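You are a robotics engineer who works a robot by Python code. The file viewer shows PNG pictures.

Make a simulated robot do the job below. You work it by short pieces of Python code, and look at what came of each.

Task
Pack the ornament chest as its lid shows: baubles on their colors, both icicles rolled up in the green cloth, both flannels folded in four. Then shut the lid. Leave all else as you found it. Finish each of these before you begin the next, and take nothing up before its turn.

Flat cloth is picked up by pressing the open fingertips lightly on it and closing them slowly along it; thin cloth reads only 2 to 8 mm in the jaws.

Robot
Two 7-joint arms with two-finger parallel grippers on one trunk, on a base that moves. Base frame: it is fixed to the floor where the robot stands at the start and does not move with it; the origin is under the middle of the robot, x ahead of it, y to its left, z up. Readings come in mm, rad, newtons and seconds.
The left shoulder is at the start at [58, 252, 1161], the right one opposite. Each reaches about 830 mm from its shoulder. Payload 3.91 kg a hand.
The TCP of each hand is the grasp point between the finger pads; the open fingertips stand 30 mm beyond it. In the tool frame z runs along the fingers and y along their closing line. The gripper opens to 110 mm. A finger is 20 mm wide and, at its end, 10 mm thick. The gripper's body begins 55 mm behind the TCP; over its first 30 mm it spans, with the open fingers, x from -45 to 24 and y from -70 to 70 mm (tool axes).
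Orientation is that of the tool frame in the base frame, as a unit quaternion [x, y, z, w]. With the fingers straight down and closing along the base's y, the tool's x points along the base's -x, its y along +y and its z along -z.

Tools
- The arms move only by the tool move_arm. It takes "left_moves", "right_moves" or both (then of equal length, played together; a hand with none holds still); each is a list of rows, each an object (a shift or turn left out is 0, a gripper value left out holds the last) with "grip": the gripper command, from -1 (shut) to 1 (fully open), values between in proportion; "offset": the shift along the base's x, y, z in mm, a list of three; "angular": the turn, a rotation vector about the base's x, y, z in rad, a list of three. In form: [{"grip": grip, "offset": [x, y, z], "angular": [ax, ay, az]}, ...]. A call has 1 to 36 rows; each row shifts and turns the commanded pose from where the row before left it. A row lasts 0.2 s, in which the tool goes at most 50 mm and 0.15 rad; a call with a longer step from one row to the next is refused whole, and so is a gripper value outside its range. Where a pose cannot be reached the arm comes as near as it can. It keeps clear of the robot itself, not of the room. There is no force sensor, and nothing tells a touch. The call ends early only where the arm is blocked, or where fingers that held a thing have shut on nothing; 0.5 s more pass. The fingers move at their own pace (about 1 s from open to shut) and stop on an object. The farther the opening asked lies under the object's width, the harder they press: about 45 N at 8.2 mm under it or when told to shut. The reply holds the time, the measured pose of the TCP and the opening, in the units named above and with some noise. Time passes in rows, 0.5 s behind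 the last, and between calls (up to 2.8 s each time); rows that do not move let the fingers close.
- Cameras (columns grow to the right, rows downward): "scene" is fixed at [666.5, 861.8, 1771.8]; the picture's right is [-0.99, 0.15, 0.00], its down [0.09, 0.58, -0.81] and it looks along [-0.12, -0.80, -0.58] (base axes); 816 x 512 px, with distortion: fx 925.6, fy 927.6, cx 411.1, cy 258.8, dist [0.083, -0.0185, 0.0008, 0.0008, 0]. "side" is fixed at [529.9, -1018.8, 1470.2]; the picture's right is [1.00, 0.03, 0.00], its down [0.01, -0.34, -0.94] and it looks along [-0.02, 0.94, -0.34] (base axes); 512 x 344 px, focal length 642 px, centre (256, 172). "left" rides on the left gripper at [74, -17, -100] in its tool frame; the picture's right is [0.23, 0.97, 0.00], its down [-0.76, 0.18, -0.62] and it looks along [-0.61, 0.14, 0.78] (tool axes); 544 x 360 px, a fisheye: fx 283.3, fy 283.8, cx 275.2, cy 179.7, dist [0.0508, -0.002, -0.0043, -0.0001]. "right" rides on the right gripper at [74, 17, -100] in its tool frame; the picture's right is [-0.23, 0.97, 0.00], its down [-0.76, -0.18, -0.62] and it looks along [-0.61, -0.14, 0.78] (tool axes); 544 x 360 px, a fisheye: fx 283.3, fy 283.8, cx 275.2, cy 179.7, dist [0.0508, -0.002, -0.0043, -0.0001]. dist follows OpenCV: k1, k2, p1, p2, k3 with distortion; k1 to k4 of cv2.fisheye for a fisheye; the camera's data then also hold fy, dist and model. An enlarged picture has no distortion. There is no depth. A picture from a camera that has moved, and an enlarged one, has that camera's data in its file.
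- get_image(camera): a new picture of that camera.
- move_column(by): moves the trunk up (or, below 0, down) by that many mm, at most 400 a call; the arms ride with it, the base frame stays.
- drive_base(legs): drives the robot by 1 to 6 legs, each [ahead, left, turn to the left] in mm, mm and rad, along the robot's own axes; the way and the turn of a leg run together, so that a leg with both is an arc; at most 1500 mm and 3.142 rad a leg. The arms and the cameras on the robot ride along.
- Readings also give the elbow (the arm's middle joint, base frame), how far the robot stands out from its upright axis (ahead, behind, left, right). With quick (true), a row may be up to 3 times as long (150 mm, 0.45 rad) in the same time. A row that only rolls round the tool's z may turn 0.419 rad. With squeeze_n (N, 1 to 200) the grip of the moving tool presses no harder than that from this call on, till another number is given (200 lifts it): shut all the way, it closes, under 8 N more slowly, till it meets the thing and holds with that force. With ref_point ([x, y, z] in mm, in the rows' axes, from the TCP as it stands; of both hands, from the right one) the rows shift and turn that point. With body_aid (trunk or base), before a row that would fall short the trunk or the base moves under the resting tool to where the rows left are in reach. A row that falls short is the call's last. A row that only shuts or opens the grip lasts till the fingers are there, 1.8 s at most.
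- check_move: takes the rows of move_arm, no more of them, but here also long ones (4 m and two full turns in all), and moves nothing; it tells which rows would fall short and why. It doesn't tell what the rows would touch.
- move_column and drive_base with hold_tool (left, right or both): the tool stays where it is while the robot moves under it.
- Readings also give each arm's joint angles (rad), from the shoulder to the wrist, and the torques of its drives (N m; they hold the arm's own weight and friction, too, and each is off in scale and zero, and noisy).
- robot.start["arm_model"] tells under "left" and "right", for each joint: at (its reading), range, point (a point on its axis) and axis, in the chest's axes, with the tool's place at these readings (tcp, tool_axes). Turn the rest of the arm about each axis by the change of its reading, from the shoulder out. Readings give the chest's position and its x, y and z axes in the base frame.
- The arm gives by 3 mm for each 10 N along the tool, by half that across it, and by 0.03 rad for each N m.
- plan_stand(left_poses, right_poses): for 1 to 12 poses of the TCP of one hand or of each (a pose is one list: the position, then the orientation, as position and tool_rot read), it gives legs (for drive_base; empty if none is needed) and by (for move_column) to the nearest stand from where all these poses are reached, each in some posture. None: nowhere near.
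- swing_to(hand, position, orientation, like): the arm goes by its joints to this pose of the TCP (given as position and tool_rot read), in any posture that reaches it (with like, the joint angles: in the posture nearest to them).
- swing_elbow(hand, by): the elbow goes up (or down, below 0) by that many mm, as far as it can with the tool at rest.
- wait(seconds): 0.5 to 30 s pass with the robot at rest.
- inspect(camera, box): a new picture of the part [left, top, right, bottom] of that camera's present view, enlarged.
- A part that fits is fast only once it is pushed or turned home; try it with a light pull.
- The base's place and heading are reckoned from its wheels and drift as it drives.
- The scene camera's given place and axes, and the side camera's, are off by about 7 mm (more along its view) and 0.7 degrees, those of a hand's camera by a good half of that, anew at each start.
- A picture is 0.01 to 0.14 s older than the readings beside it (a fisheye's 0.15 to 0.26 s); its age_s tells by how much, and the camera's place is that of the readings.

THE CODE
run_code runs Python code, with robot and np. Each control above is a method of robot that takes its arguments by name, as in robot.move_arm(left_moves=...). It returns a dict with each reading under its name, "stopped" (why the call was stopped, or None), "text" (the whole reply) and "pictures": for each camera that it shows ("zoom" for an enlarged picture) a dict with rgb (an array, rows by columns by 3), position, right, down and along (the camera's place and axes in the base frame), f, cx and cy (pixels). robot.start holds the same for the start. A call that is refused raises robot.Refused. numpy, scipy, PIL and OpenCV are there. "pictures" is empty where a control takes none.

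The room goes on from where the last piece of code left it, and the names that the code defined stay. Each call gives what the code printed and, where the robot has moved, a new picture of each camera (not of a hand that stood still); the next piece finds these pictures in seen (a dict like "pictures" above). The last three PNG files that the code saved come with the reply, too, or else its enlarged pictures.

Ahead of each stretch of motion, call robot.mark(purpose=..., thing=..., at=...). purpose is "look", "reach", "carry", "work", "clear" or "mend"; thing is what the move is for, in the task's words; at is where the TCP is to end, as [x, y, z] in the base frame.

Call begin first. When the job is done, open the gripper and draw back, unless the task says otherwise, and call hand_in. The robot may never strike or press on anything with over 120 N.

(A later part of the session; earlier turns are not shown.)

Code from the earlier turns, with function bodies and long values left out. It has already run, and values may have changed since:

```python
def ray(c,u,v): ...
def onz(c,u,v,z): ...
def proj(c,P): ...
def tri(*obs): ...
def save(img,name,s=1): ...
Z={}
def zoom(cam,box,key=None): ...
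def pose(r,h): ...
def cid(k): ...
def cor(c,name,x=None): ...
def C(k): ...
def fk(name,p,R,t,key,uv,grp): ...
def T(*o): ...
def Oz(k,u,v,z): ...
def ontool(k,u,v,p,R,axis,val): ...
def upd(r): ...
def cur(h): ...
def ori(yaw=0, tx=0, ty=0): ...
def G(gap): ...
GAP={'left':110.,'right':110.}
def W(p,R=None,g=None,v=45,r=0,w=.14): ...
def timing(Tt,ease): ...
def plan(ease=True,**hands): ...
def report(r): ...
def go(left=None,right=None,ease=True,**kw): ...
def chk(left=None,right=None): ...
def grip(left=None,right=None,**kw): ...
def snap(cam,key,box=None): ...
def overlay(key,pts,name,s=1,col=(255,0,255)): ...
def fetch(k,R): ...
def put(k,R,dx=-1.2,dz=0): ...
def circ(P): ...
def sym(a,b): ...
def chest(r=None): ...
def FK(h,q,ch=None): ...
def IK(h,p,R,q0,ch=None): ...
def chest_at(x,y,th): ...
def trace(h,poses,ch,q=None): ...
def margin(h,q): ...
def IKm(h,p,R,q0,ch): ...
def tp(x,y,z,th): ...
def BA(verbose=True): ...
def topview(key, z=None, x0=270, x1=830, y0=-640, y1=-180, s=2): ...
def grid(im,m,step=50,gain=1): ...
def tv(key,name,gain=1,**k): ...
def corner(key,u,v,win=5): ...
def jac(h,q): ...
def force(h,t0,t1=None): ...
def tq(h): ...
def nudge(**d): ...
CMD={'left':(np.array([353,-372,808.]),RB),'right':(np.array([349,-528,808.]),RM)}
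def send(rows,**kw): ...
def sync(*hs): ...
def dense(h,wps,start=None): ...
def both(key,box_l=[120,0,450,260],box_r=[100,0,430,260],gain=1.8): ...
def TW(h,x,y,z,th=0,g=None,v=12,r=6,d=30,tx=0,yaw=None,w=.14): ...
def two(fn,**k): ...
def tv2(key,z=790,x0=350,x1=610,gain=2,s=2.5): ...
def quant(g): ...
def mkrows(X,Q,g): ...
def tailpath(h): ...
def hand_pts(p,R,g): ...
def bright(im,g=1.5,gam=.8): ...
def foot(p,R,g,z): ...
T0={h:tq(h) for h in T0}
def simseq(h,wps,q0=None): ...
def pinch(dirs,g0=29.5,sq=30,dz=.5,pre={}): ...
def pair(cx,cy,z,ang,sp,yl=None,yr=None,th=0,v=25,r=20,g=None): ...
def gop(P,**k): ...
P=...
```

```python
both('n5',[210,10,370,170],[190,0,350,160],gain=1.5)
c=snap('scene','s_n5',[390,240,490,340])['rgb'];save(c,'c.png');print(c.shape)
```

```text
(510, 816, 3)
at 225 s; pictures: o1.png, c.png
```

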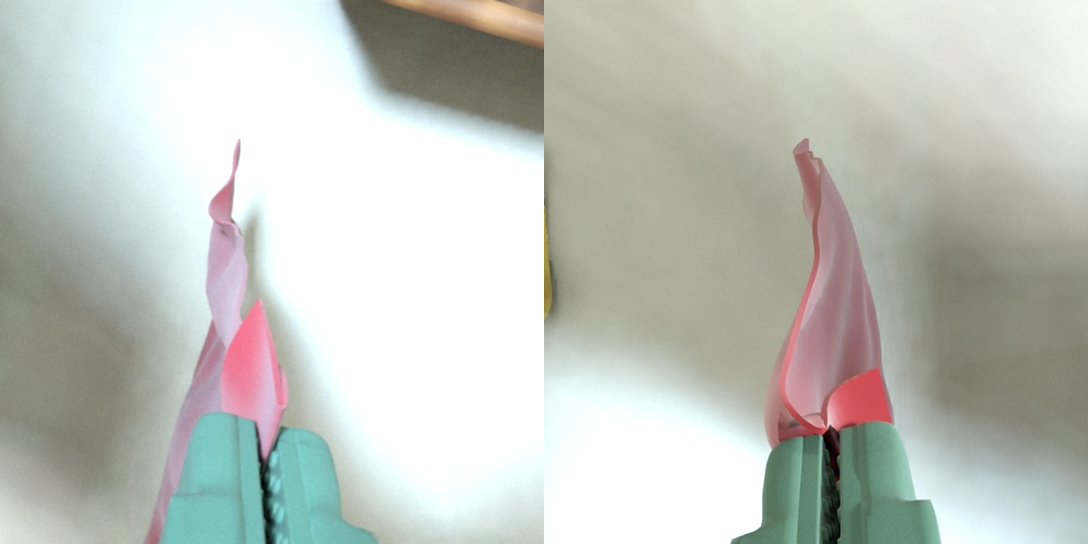

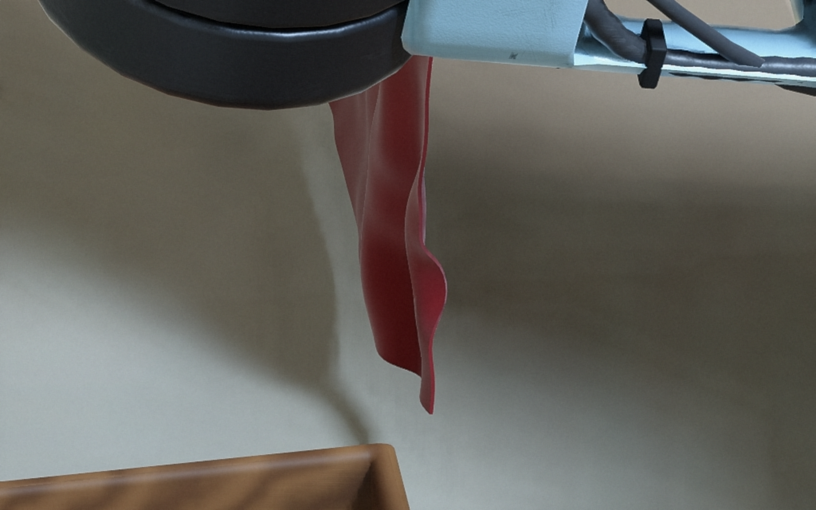

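```python
print(T(('l_n5',240,139),('s_n5',432,414)))
for z in [795,805,815]:
    print(z,Oz('l_n5',240,139,z),Oz('r_n5',808-544,138,z))
print(Oz('l_n5',259,298,1020),Oz('l_n5',259,298,1030),Oz('r_n5',878-544,368,1020))
```

```text
(array([ 468.2, -274.7,  816.1]), [1.1, 1.1])
795 [ 470.7 -278.6  795. ] [ 475.5 -504.3  795. ]
805 [ 470.  -276.9  805. ] [ 474.9 -505.7  805. ]
815 [ 469.3 -275.1  815. ] [ 474.3 -507.2  815. ]
[ 463.6 -261.3 1020. ] [ 462.3 -257.9 1030. ] [ 459.2 -502.  1020. ]
at 225 s; pictures: none, as the robot has not moved
```

```python
P=[pair(400,-386,1006,90,192,v=22,r=12),pair(380,-385,998,90,192,v=16,r=8),pair(408,-385,980,90,192,v=22,r=15),pair(460,-385,945,90,192,v=22,r=15),pair(545,-385,860,90,192,v=22)]
chk([p[0] for p in P],[p[1] for p in P])
robot.mark(purpose='work',thing='red flannel',at=[545,-481,890])
gop(P)
snap('left','l_n6');snap('right','r_n6')
def tv3(key,z=781,x0=340,x1=620,gain=1.4,s=2.5,yl=(-400,-230),yr=(-550,-380)):
    a,m=topview('l_'+key,z=z,x0=x0,x1=x1,y0=yl[0],y1=yl[1],s=s);b,m2=topview('r_'+key,z=z,x0=x0,x1=x1,y0=yr[0],y1=yr[1],s=s)
    save(np.hstack([grid(a,m,25,gain),grid(b,m2,25,gain)]),'o2.png')
tv3('n6')
```

```text
16 rows every row is in reach
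t=228.9 stopped=None | l [545.2, -288.2, 890.8] z[-0.0, 0.0, -1.0] gap 2.5 | r [545.9, -481.4, 888.8] z[-0.0, 0.0, -1.0] gap 1.8
at 229 s; pictures: scene, right, left, side, o2.png
```

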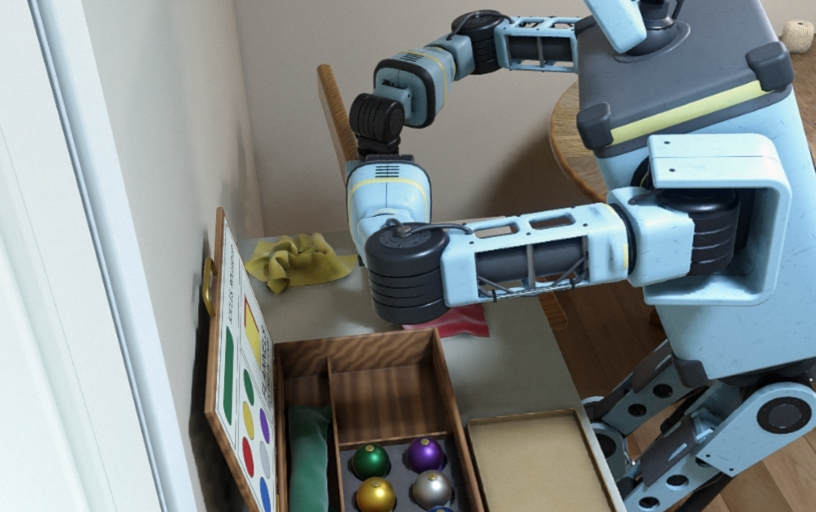

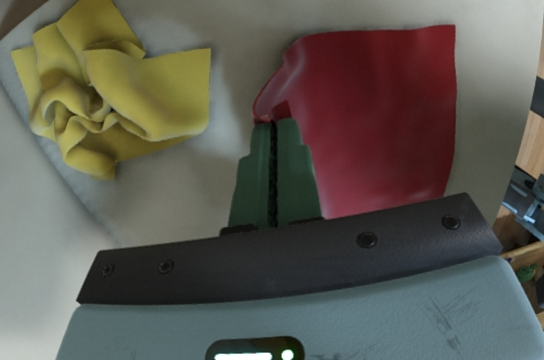

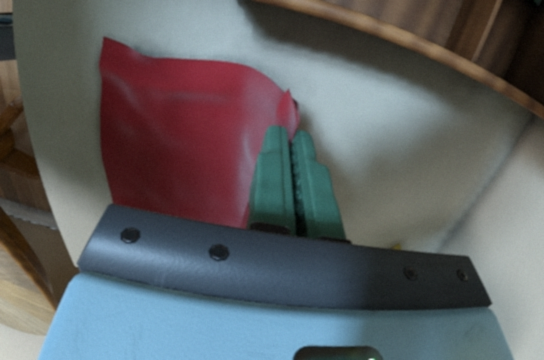

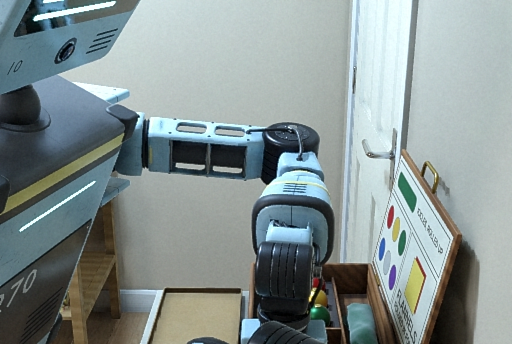

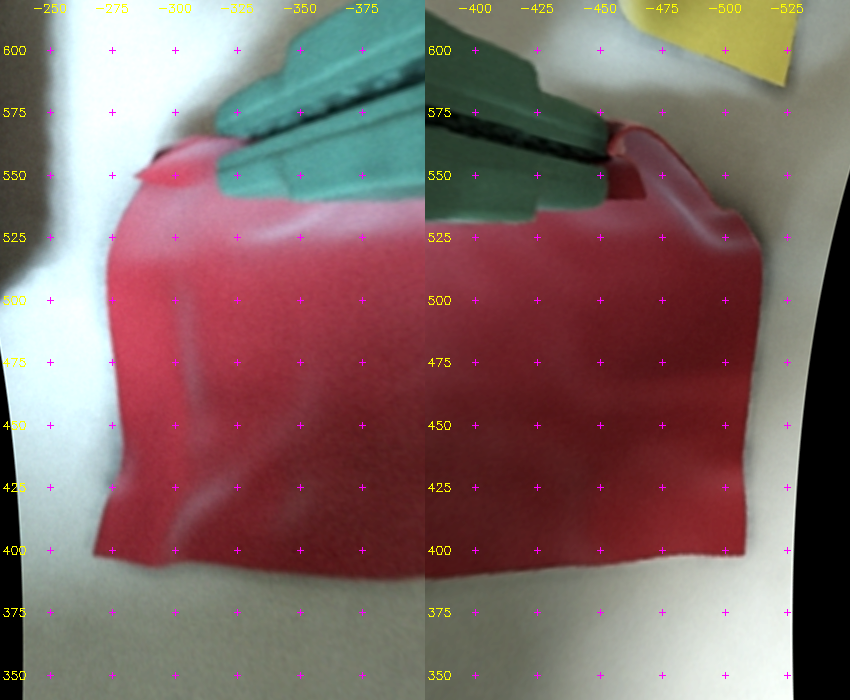

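```python
P=[pair(510,-388,855,90,194,v=16,r=10),pair(470,-391,835,90,194,v=16,r=10),pair(443,-393,809,90,194,v=12,r=6),pair(434,-393,795,90,194,v=8)]
robot.mark(purpose='work',thing='red flannel',at=[434,-490,825])
gop(P)
snap('left','l_n7');snap('right','r_n7')
tv3('n7',z=786,x0=340,x1=560)
```

```text
t=231.6 stopped=None | l [433.1, -295.5, 825.7] z[-0.0, -0.0, -1.0] gap 2.5 | r [433.5, -490.1, 824.5] z[-0.0, 0.01, -1.0] gap 1.8
at 232 s; pictures: scene, right, left, side, o2.png
```

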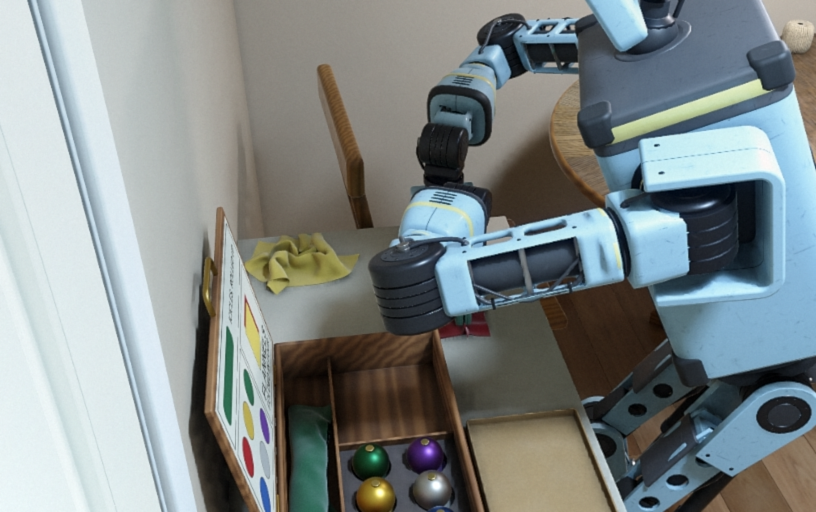

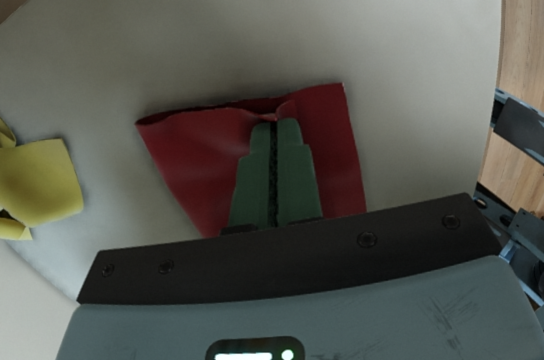

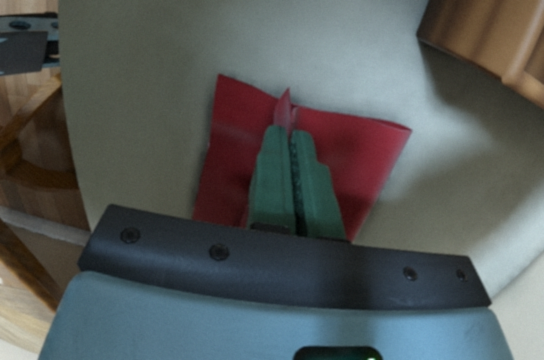

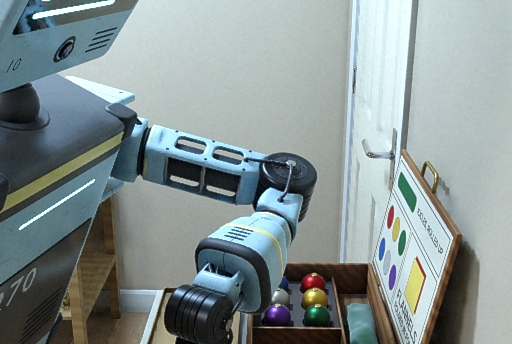

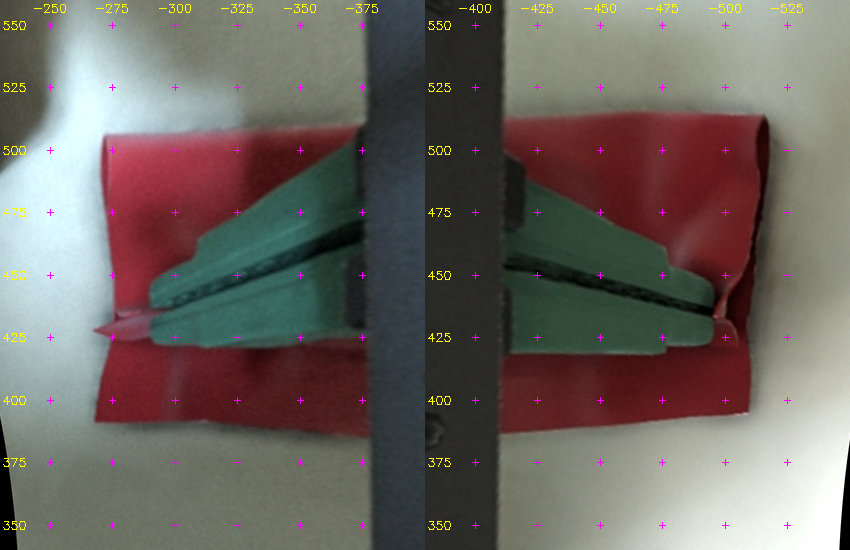

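```python
robot.mark(purpose='clear',thing='red flannel',at=[425,-490,865])
rows=[dict(offset=[-5,0,0],grip=G(12)),dict(offset=[-5,0,0],grip=G(22)),dict(offset=[-4,0,1],grip=G(30)),dict(offset=[0,0,8]),dict(offset=[2,0,16]),dict(offset=[4,0,14])]
send(dict(left_moves=rows,right_moves=rows))
snap('left','l_n8');snap('right','r_n8')
tv3('n8',z=784,x0=340,x1=560)
both('n8z',[170,40,400,230],[150,40,380,230],gain=1.8)
```

```text
t=233.2 stopped=None | l [425.5, -295.2, 865.2] z[-0.0, 0.01, -1.0] gap 30.6 | r [426.3, -489.9, 864.0] z[-0.0, 0.01, -1.0] gap 29.9
at 233 s; pictures: scene, right, left, side, o2.png, o1.png
```

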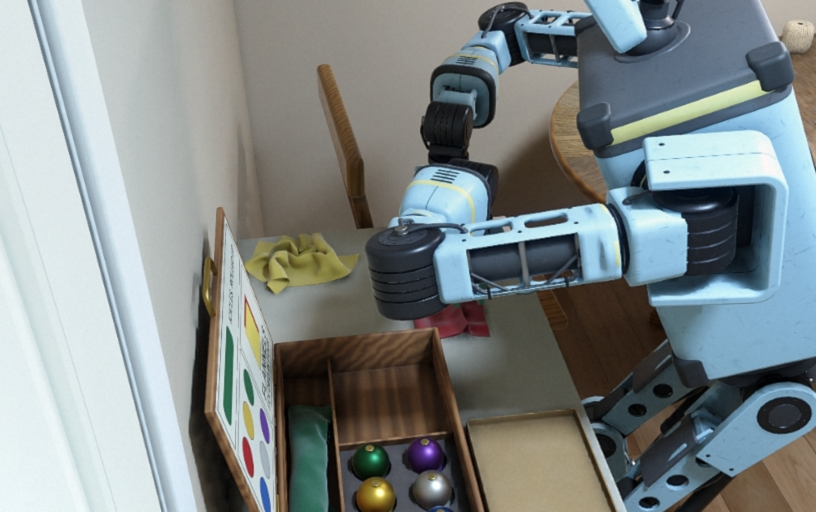

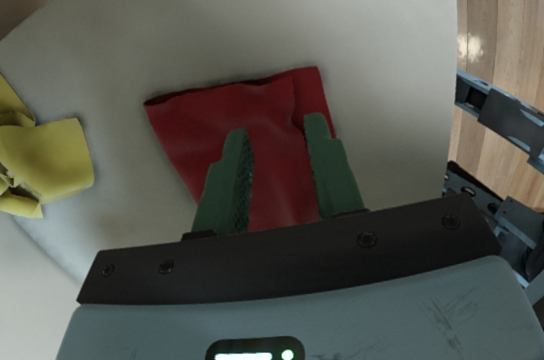

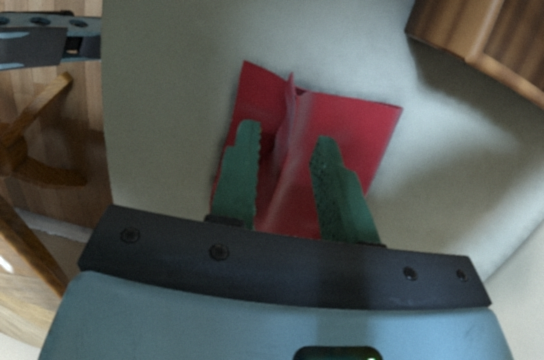

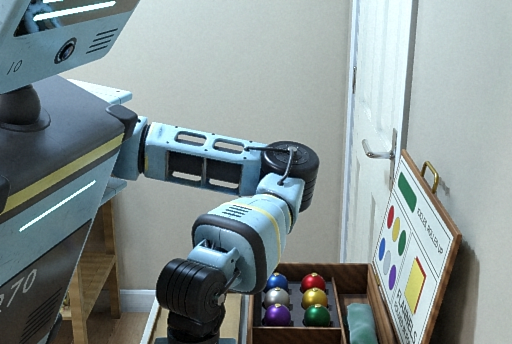

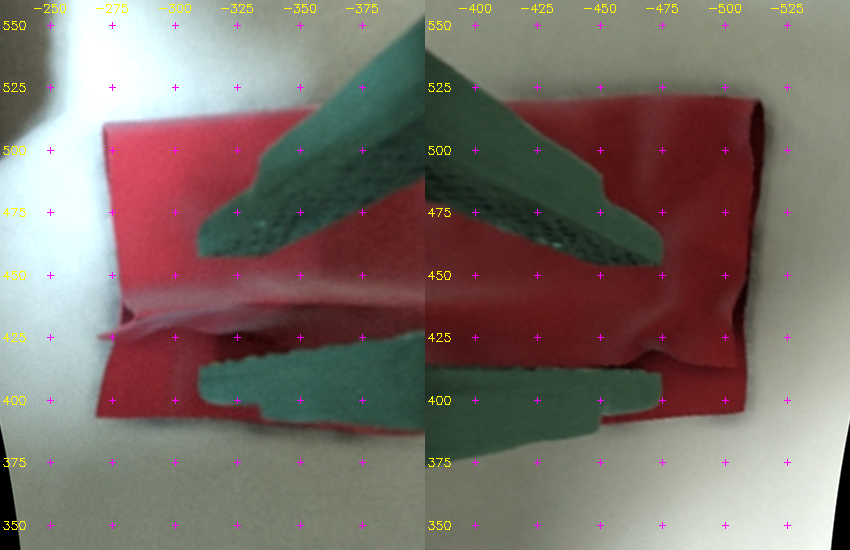

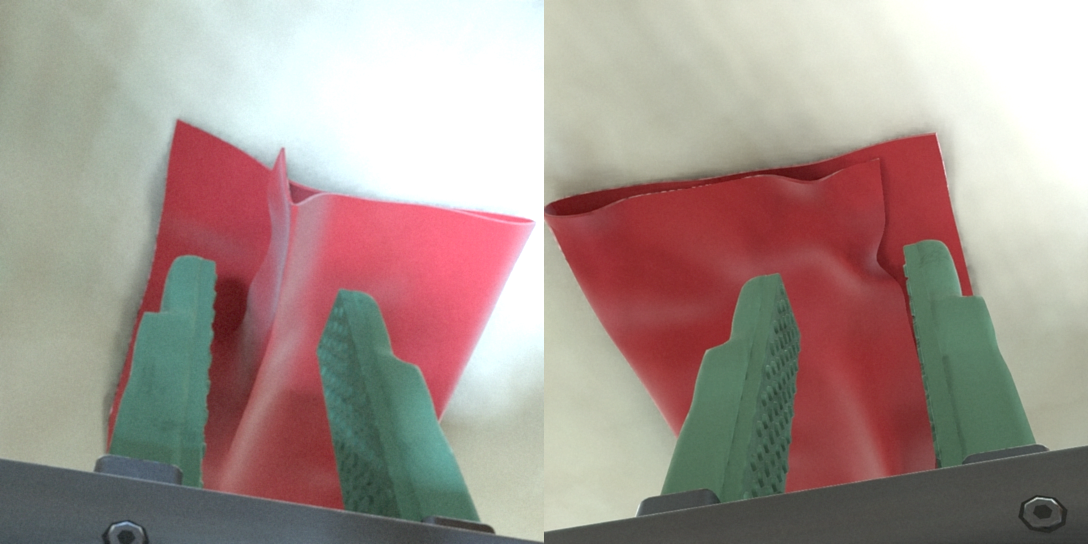

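```python
c=snap('scene','s_n9',[430,295,500,345])['rgb'];save(bright(c,1.5),'c.png')
a=snap('left','l_n9',[230,50,350,170])['rgb'];save(bright(a,1.4),'a.png',1.6)
b=snap('right','r_n9',[220,130,340,250])['rgb'];save(bright(b,2),'b.png',1.6)
```

```text
at 233 s; pictures: c.png, a.png, b.png
```

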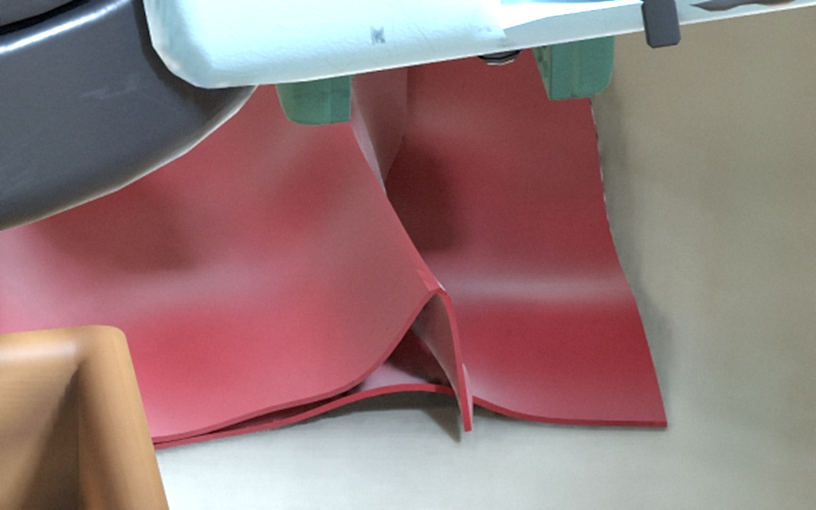

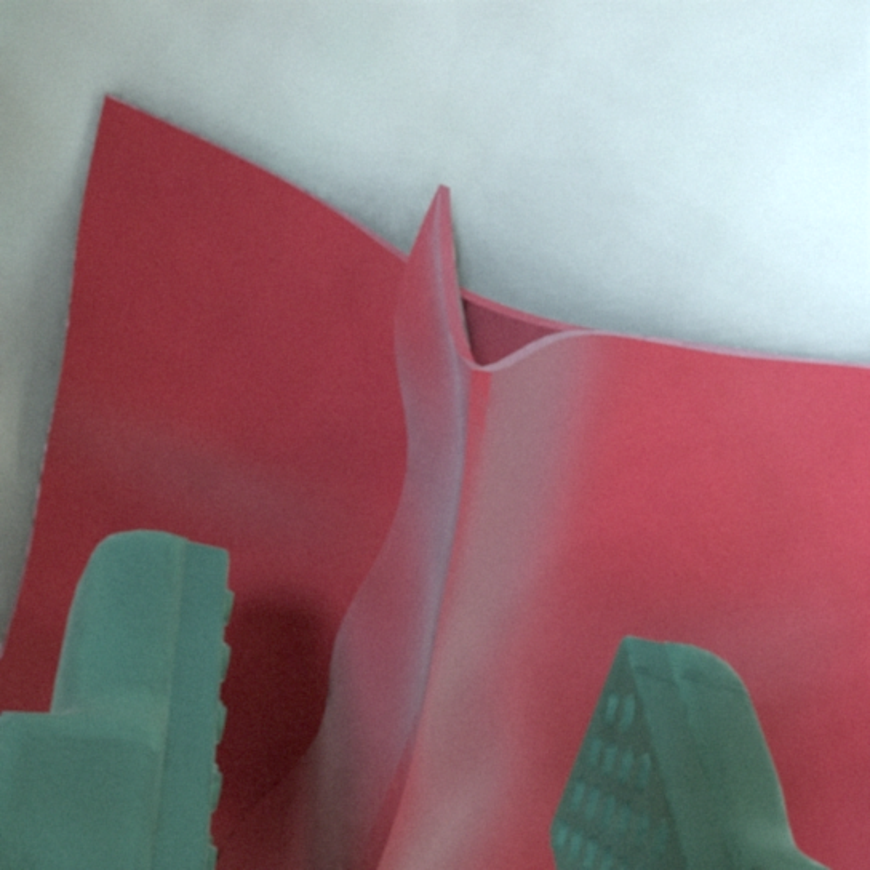

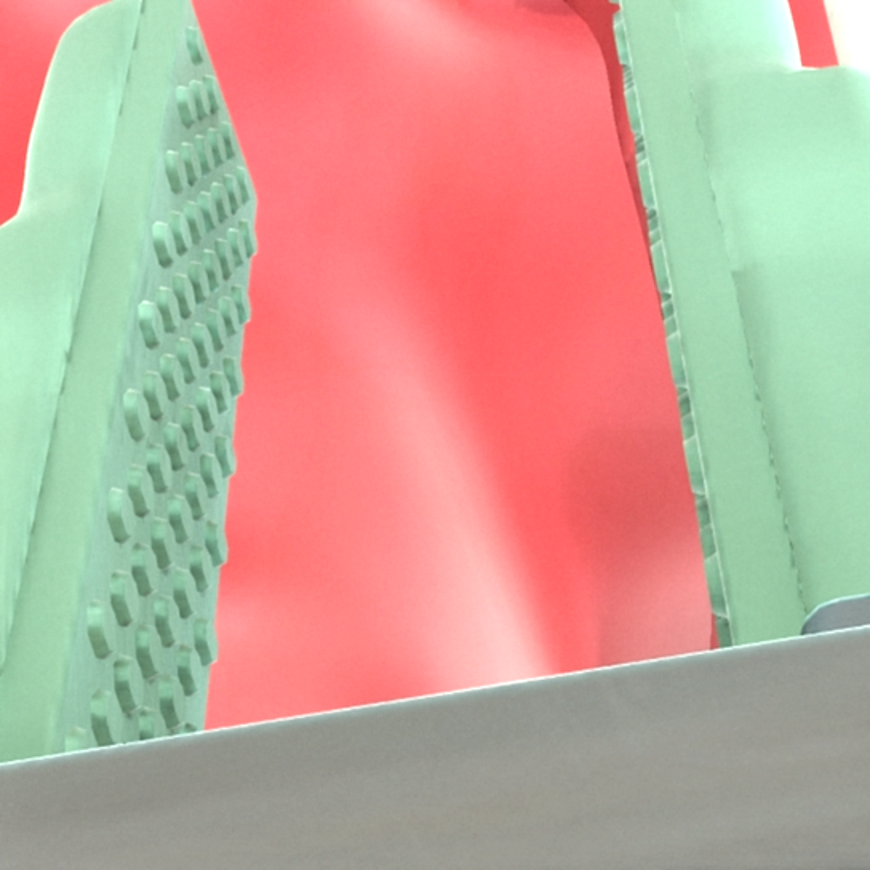

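```python
a,m=topview('r_n6',z=783,x0=560,x1=820,y0=-640,y1=-410,s=3);b,m2=topview('r_n0',z=783,x0=560,x1=820,y0=-640,y1=-410,s=3)
save(np.hstack([grid(a,m,25,1.7),grid(b,m2,25,1.5)]),'o2.png')
c=snap('scene','s_y0',[235,220,370,305])['rgb'];save(bright(c,1.3),'c.png',1.4)
```

```text
at 233 s; pictures: o2.png, c.png
```

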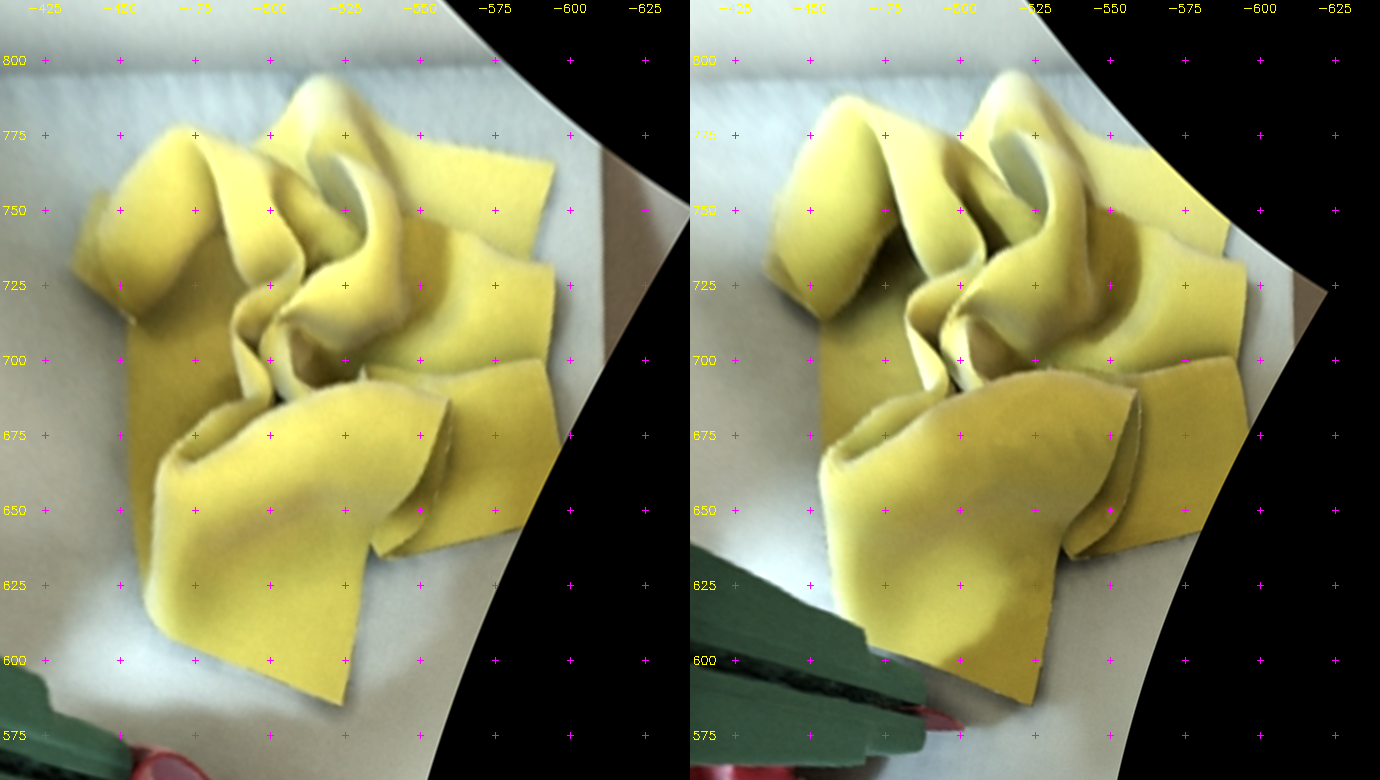

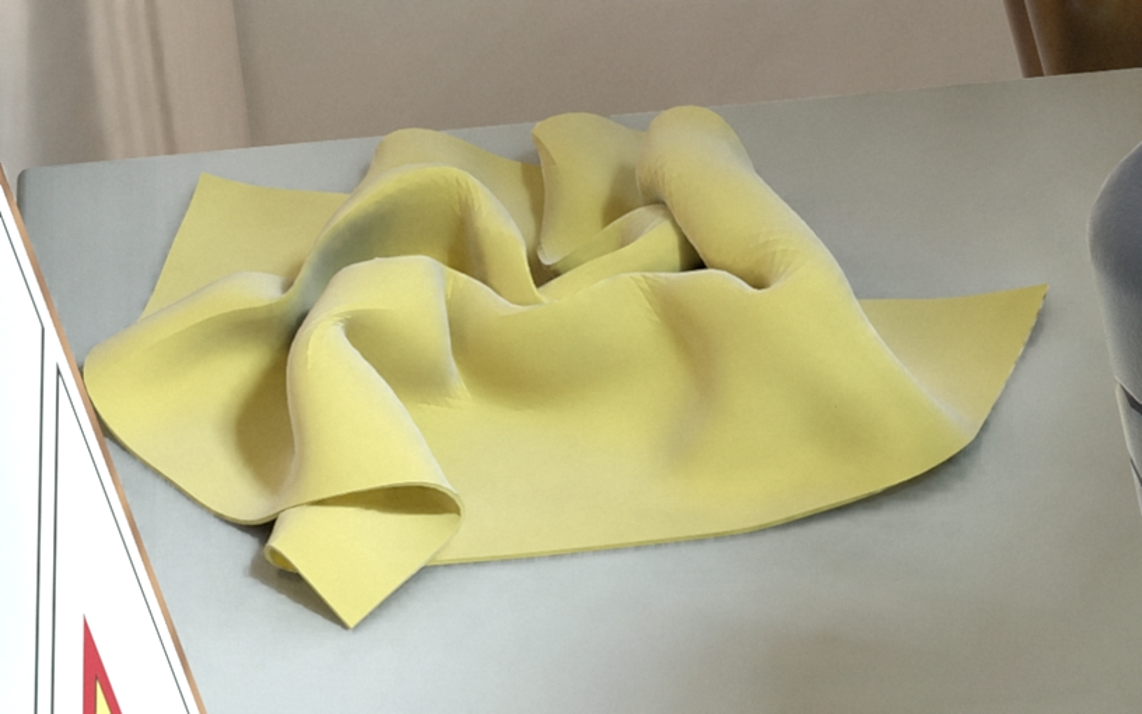

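```python
L=[TW('left',438,-325,845,yaw=-55,g=30,v=25,r=10),TW('left',460,-391,835,yaw=0,g=30,v=22)]
R=[TW('right',460,-520,880,yaw=90,g=30,v=25,r=10),TW('right',530,-535,900,yaw=95,g=30,v=25)]
chk(L,R)
robot.mark(purpose='reach',thing='red flannel',at=[460,-391,865])
go(left=L,right=R)
snap('left','l_m0');snap('right','r_m0')
a,m=topview('l_m0',z=783,x0=360,x1=560,y0=-540,y1=-250,s=2.5);b,m2=topview('r_m0',z=783,x0=360,x1=560,y0=-540,y1=-250,s=2.5)
save(np.hstack([grid(a,m,25,1.6),grid(b,m2,25,1.6)]),'o2.png')
```

```text
13 rows every row is in reach
t=236.2 stopped=None | l [459.7, -390.7, 866.0] z[-0.01, 0.0, -1.0] gap 30.6 | r [530.1, -534.8, 930.2] z[-0.0, 0.01, -1.0] gap 29.9
at 236 s; pictures: scene, right, left, side, o2.png
```

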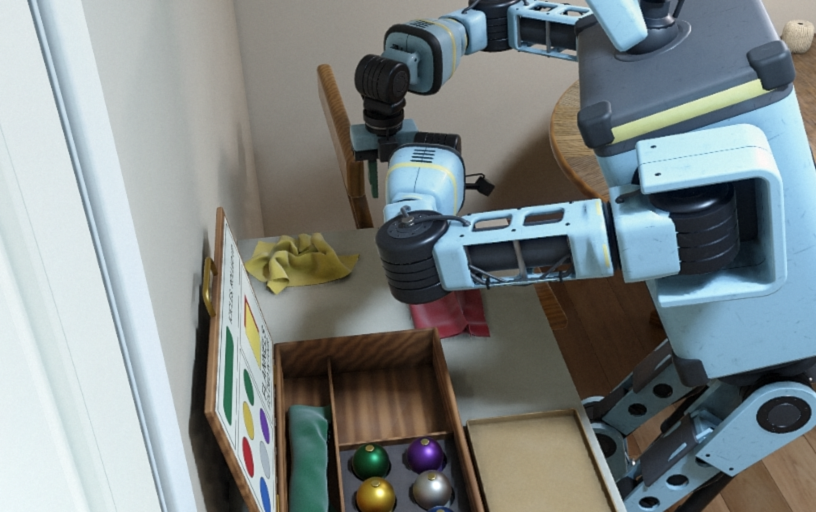

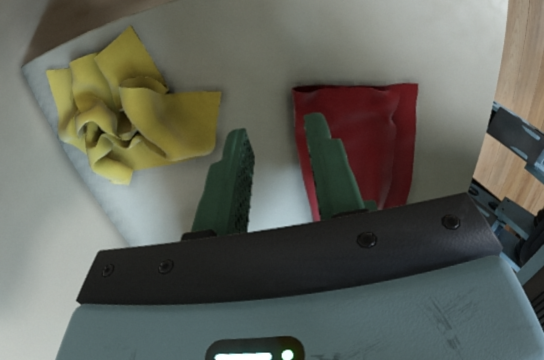

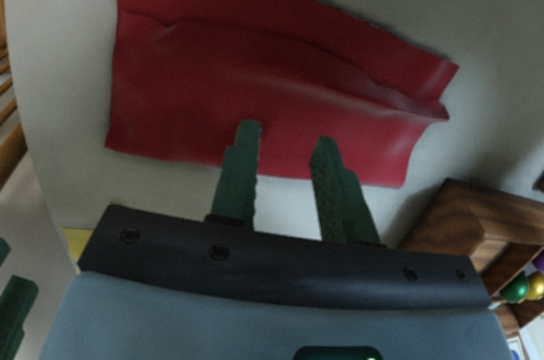

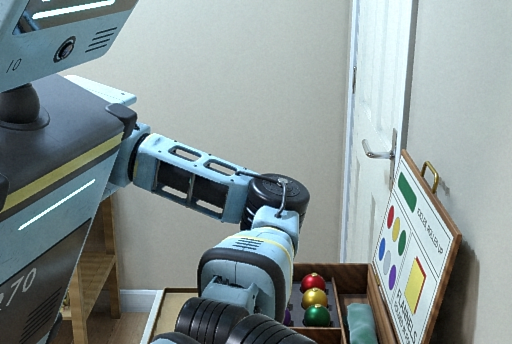

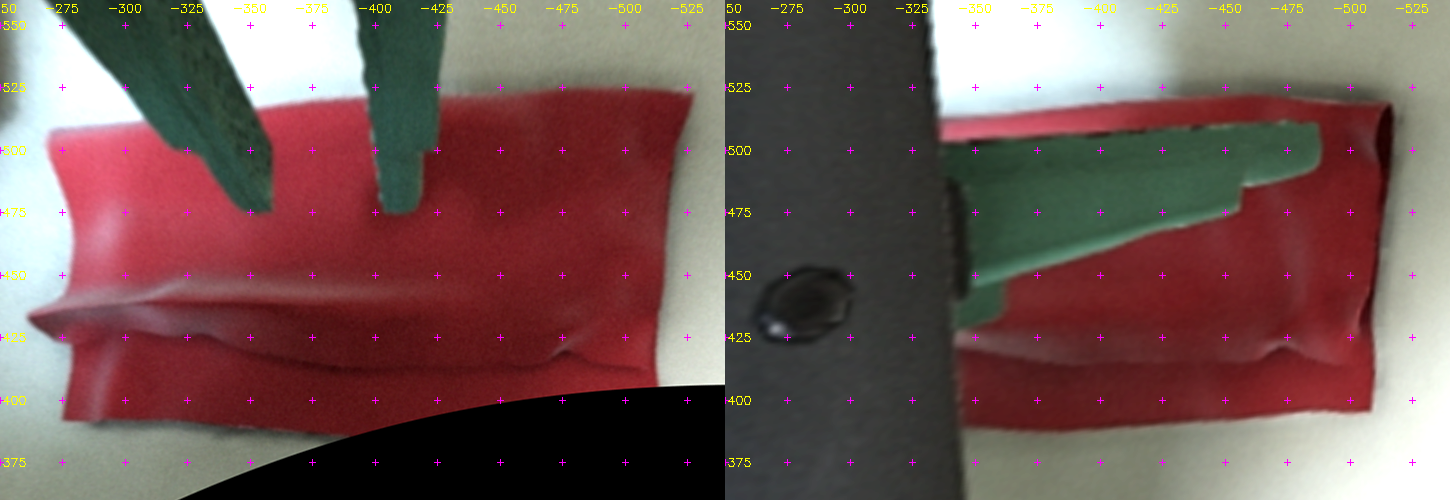

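```python
go(left=[TW('left',462,-393,808,yaw=0,g=40,v=18,r=4),TW('left',462,-393,789,yaw=0,g=40,v=10)])
T0['left']=tq('left')
go(left=[TW('left',462,-393,777.8,yaw=0,g=40,v=5)])
print(force('left',T0['left']))
pinch({'left':[0,0,0]},g0=39.5,sq=30,dz=.5)
a=snap('left','l_m1',[110,0,470,240])['rgb'];save(bright(a,2),'a.png',1.6)
b=snap('right','r_m1',[270,70,440,230])['rgb'];save(bright(b,1.8),'b.png',1.4)
```

```text
t=237.7 stopped=None | l [461.7, -392.8, 819.7] z[-0.01, 0.0, -1.0] gap 40.3 | r [530.3, -535.0, 929.8] z[-0.0, 0.01, -1.0] gap 29.9
t=238.8 stopped=None | l [461.5, -392.8, 811.9] z[-0.0, -0.0, -1.0] gap 40.3 | r [530.0, -534.5, 929.9] z[-0.0, 0.01, -1.0] gap 29.9
[0.3 1.8 8.8]
t=242.2 stopped=stopped in row 7 (left hand): the held thing left the tool; the commanded pose is now the measured one | l [461.7, -393.3, 812.5] z[-0.0, -0.0, -1.0] gap 5.4 | r [530.3, -534.8, 930.0] z[-0.0, 0.01, -1.0] gap 29.9
clock: 242.2
left_position: [461.7, -393.3, 812.5]
left_tool_rot: [0.0, 1.0, -0.002, -0.001]
left_finger_gap: 5.4
left_joint angles: [1.669, 0.028, -1.702, 1.592, 1.239, -1.442, 1.866]
left_joint torques: [14.99, -2.41, 5.42, 2.15, 0.12, -0.02, -0.06]
left_elbow: [523.0, -94.0, 1051.0]
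right_position: [530.3, -534.8, 930.0]
right_tool_rot: [0.738, -0.674, -0.002, -0.002]
right_finger_gap: 29.9
right_joint angles: [1.871, 0.731, -1.532, 1.82, 1.475, -1.548, -0.831]
right_joint torques: [17.22, 0.19, 8.94, 1.0, 0.04, -0.03, -0.06]
right_elbow: [300.8, -742.0, 1128.8]
left joints allow a turn about the tool's z of: [4.887, -1.571]
trunk travel left (down, up): [-423.0, 92.0]
robot x, y, heading: [106.1, -220.0, -0.257]
stands out: [560.0, 280.0, 310.0, 520.0]
chest position: [142.2, -232.7, 1169.8]
chest axes: [[0.881, -0.2321, -0.4122], [0.2548, 0.967, 0.0], [0.3986, -0.105, 0.9111]]
stopped in row 7 (left hand): the held thing left the tool; the commanded pose is now the measured one
Traceback (most recent call last):
  File "code116", line 5, in <module>
    pinch({'left':[0,0,0]},g0=39.5,sq=30,dz=.5)
    ~~~~~^^^^^^^^^^^^^^^^^^^^^^^^^^^^^^^^^^^^^^
  File "code106", line 8, in pinch
    return send(rows,squeeze_n=sq)
  File "code42", line 16, in send
    print(r['text']);raise RuntimeError('stopped')
                     ^^^^^^^^^^^^^^^^^^^^^^^^^^^^^
RuntimeError: stopped
at 242 s; pictures: scene, left, side
```

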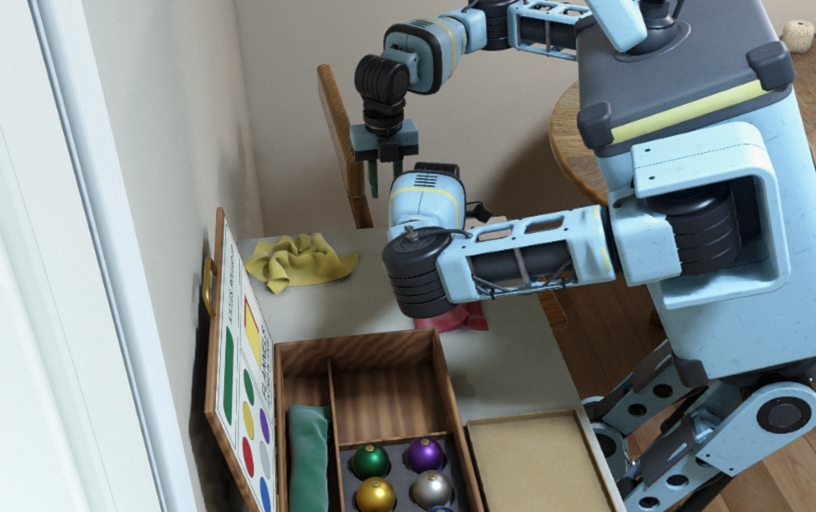

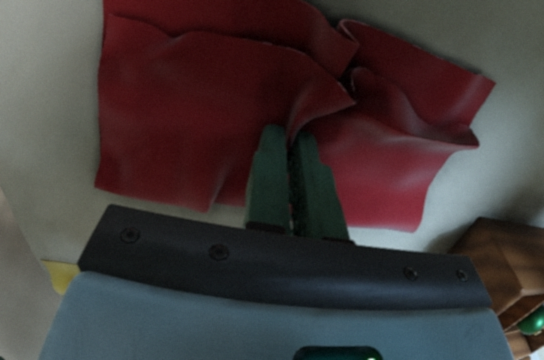

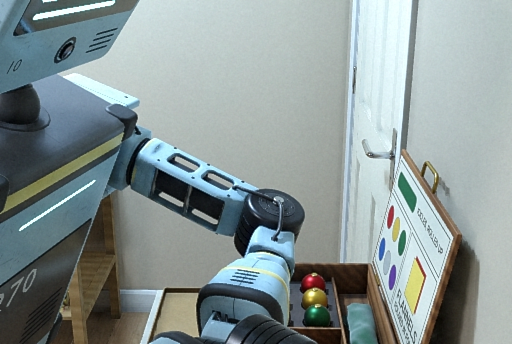

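```python
GAP['left']=5.4
send(dict(left_moves=[dict(offset=[0,0,-.3],grip=-1),dict(offset=[0,0,.3],grip=-1)]),squeeze_n=30)
a=snap('left','l_m1',[110,0,470,240])['rgb'];save(bright(a,2),'a.png',1.6)
b=snap('right','r_m1',[270,70,440,230])['rgb'];save(bright(b,1.8),'b.png',1.4)
```

```text
t=243.1 stopped=None | l [461.7, -393.4, 812.4] z[0.0, -0.01, -1.0] gap 3.2 | r [530.2, -534.8, 930.0] z[-0.0, 0.01, -1.0] gap 29.9
at 243 s; pictures: scene, side, a.png, b.png
```

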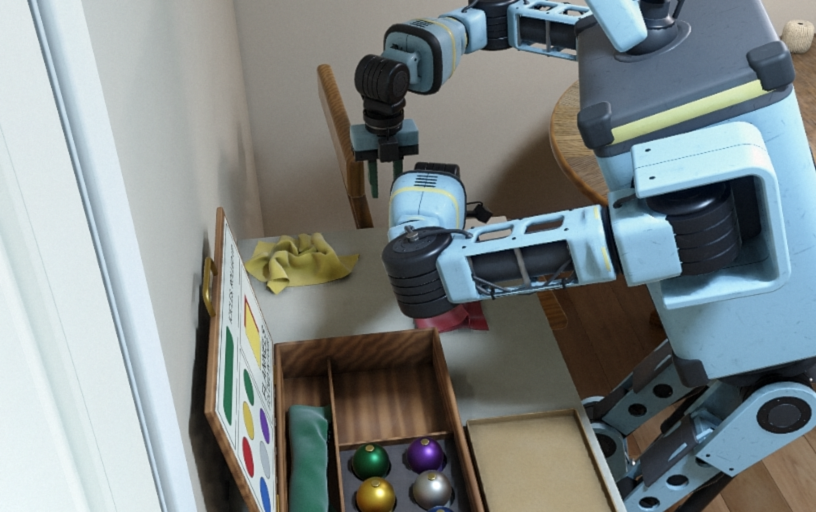

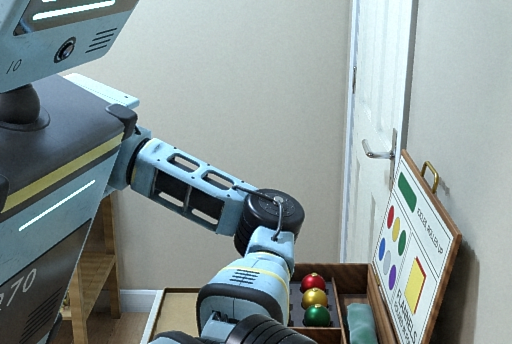

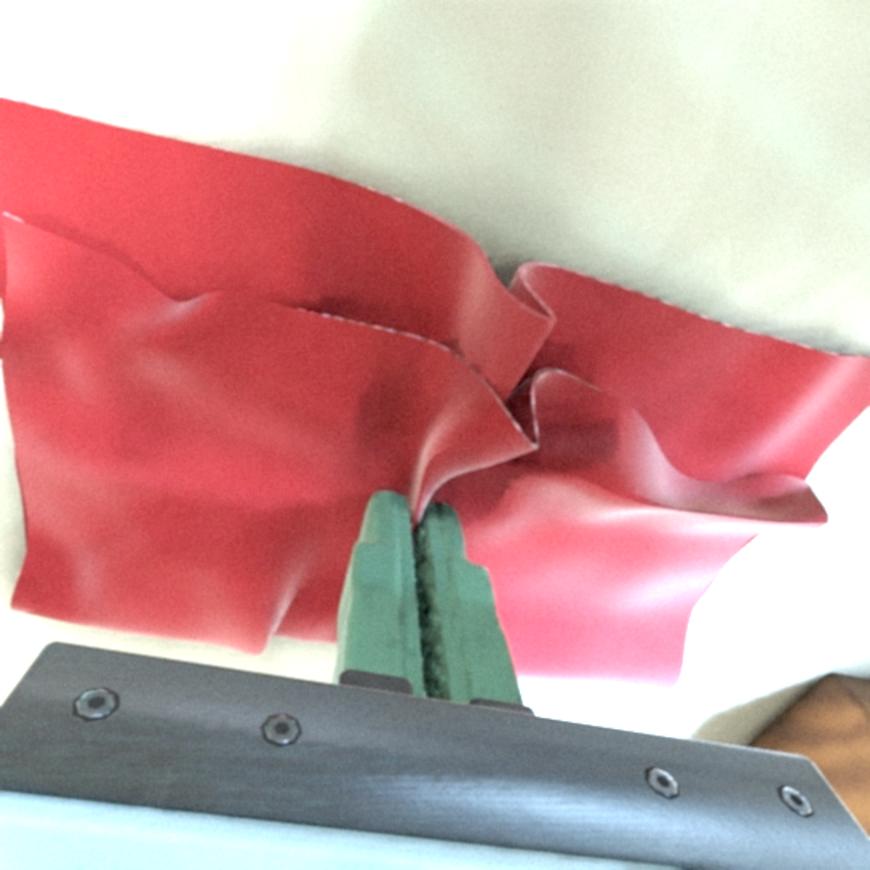

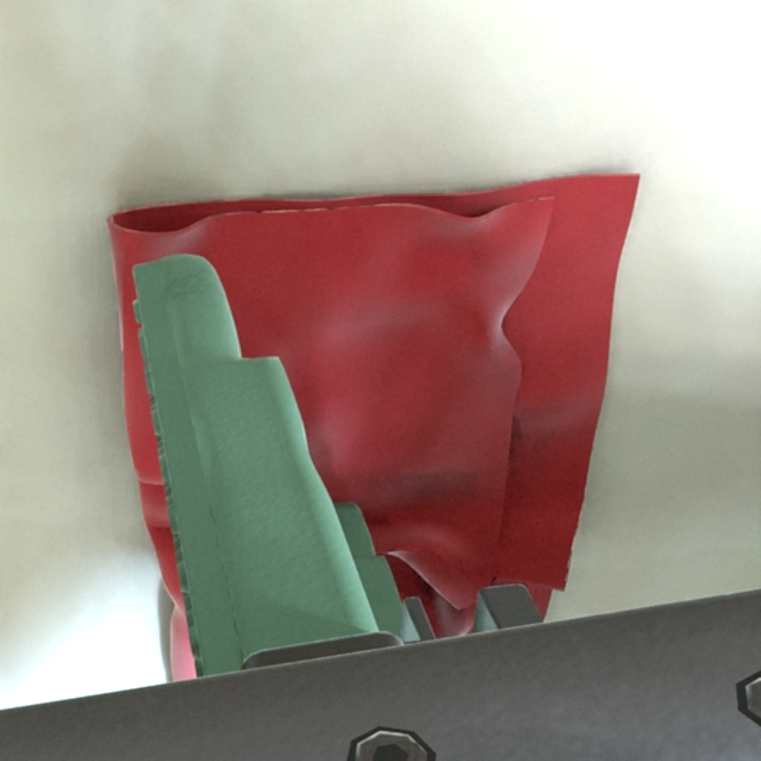

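```python
robot.mark(purpose='work',thing='red flannel',at=[462,-393,865])
go(left=[TW('left',462,-393,800,yaw=0,v=8,r=3),TW('left',464,-392,835,yaw=0,v=14)])
a=snap('left','l_m2',[110,0,470,240])['rgb'];save(bright(a,2),'a.png',1.6)
b=snap('right','r_m2',[270,70,440,230])['rgb'];save(bright(b,1.8),'b.png',1.4)
```

```text
t=244.7 stopped=None | l [464.3, -392.0, 864.5] z[0.0, -0.0, -1.0] gap 3.2 | r [530.3, -534.9, 929.9] z[-0.0, 0.01, -1.0] gap 29.9
at 245 s; pictures: scene, left, side, a.png, b.png
```

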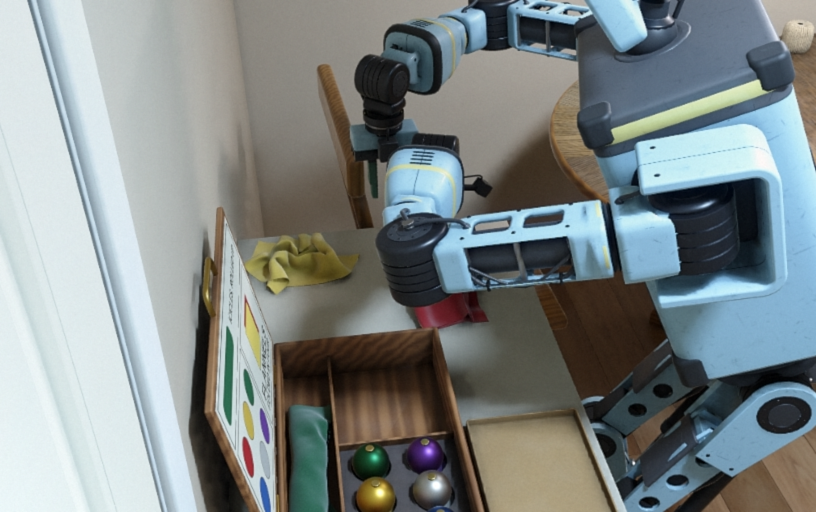

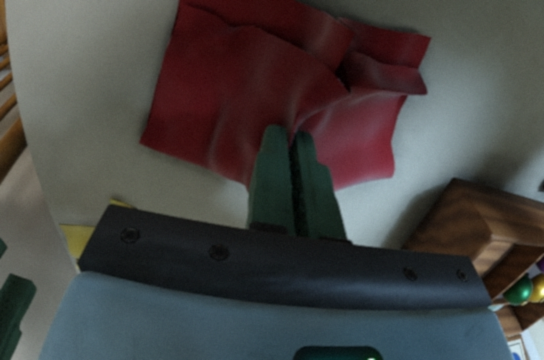

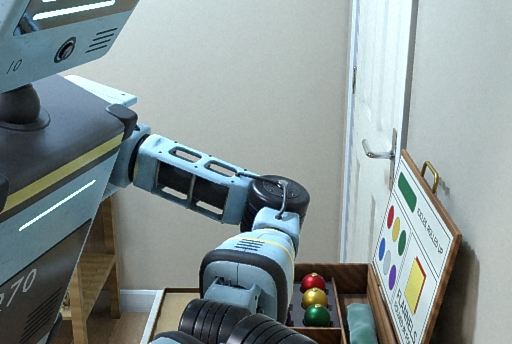

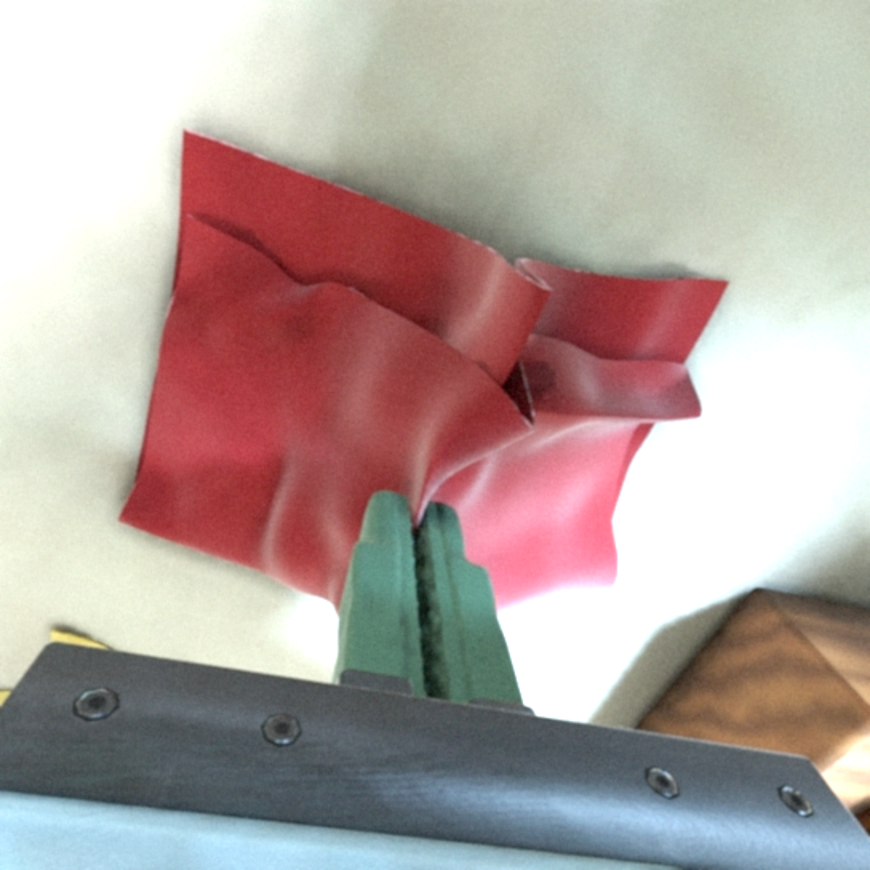

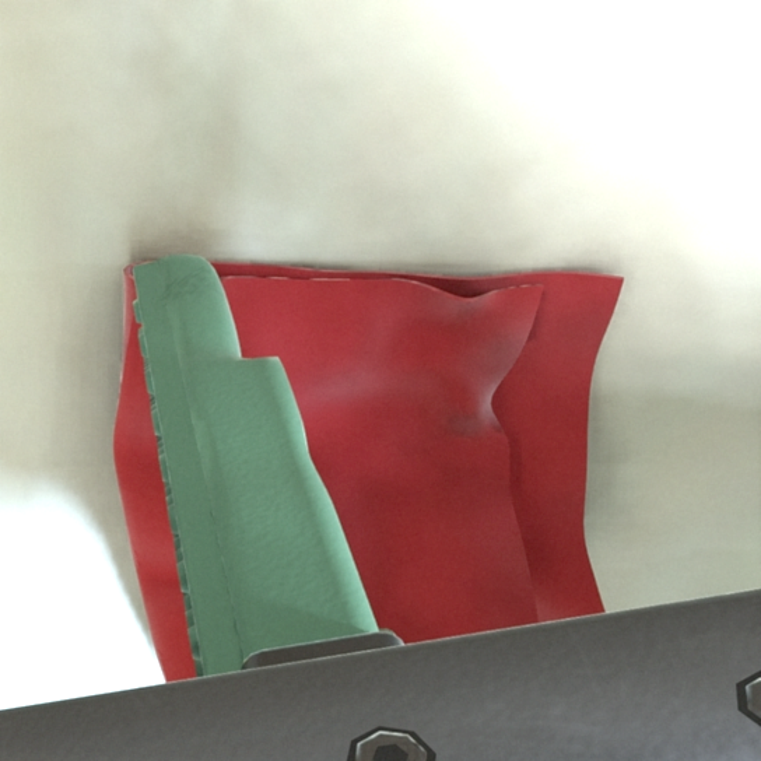

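```python
robot.mark(purpose='carry',thing='red flannel',at=[578,-290,940])
go(left=[TW('left',468,-390,895,yaw=0,v=20,r=14),TW('left',540,-350,912,yaw=0,v=24,r=14),TW('left',578,-290,912,yaw=0,v=20)])
robot.wait(seconds=.5)
a=snap('left','l_m3',[150,20,430,240])['rgb'];save(bright(a,1.7),'a.png',1.6)
c=snap('scene','s_m3',[300,240,460,345])['rgb'];save(bright(c,1.3),'c.png')
```

```text
t=247.2 stopped=None | l [579.1, -289.9, 941.4] z[0.0, -0.0, -1.0] gap 3.2 | r [530.3, -534.8, 929.9] z[-0.0, 0.01, -1.0] gap 29.9
at 248 s; pictures: scene, left, side, a.png, c.png
```

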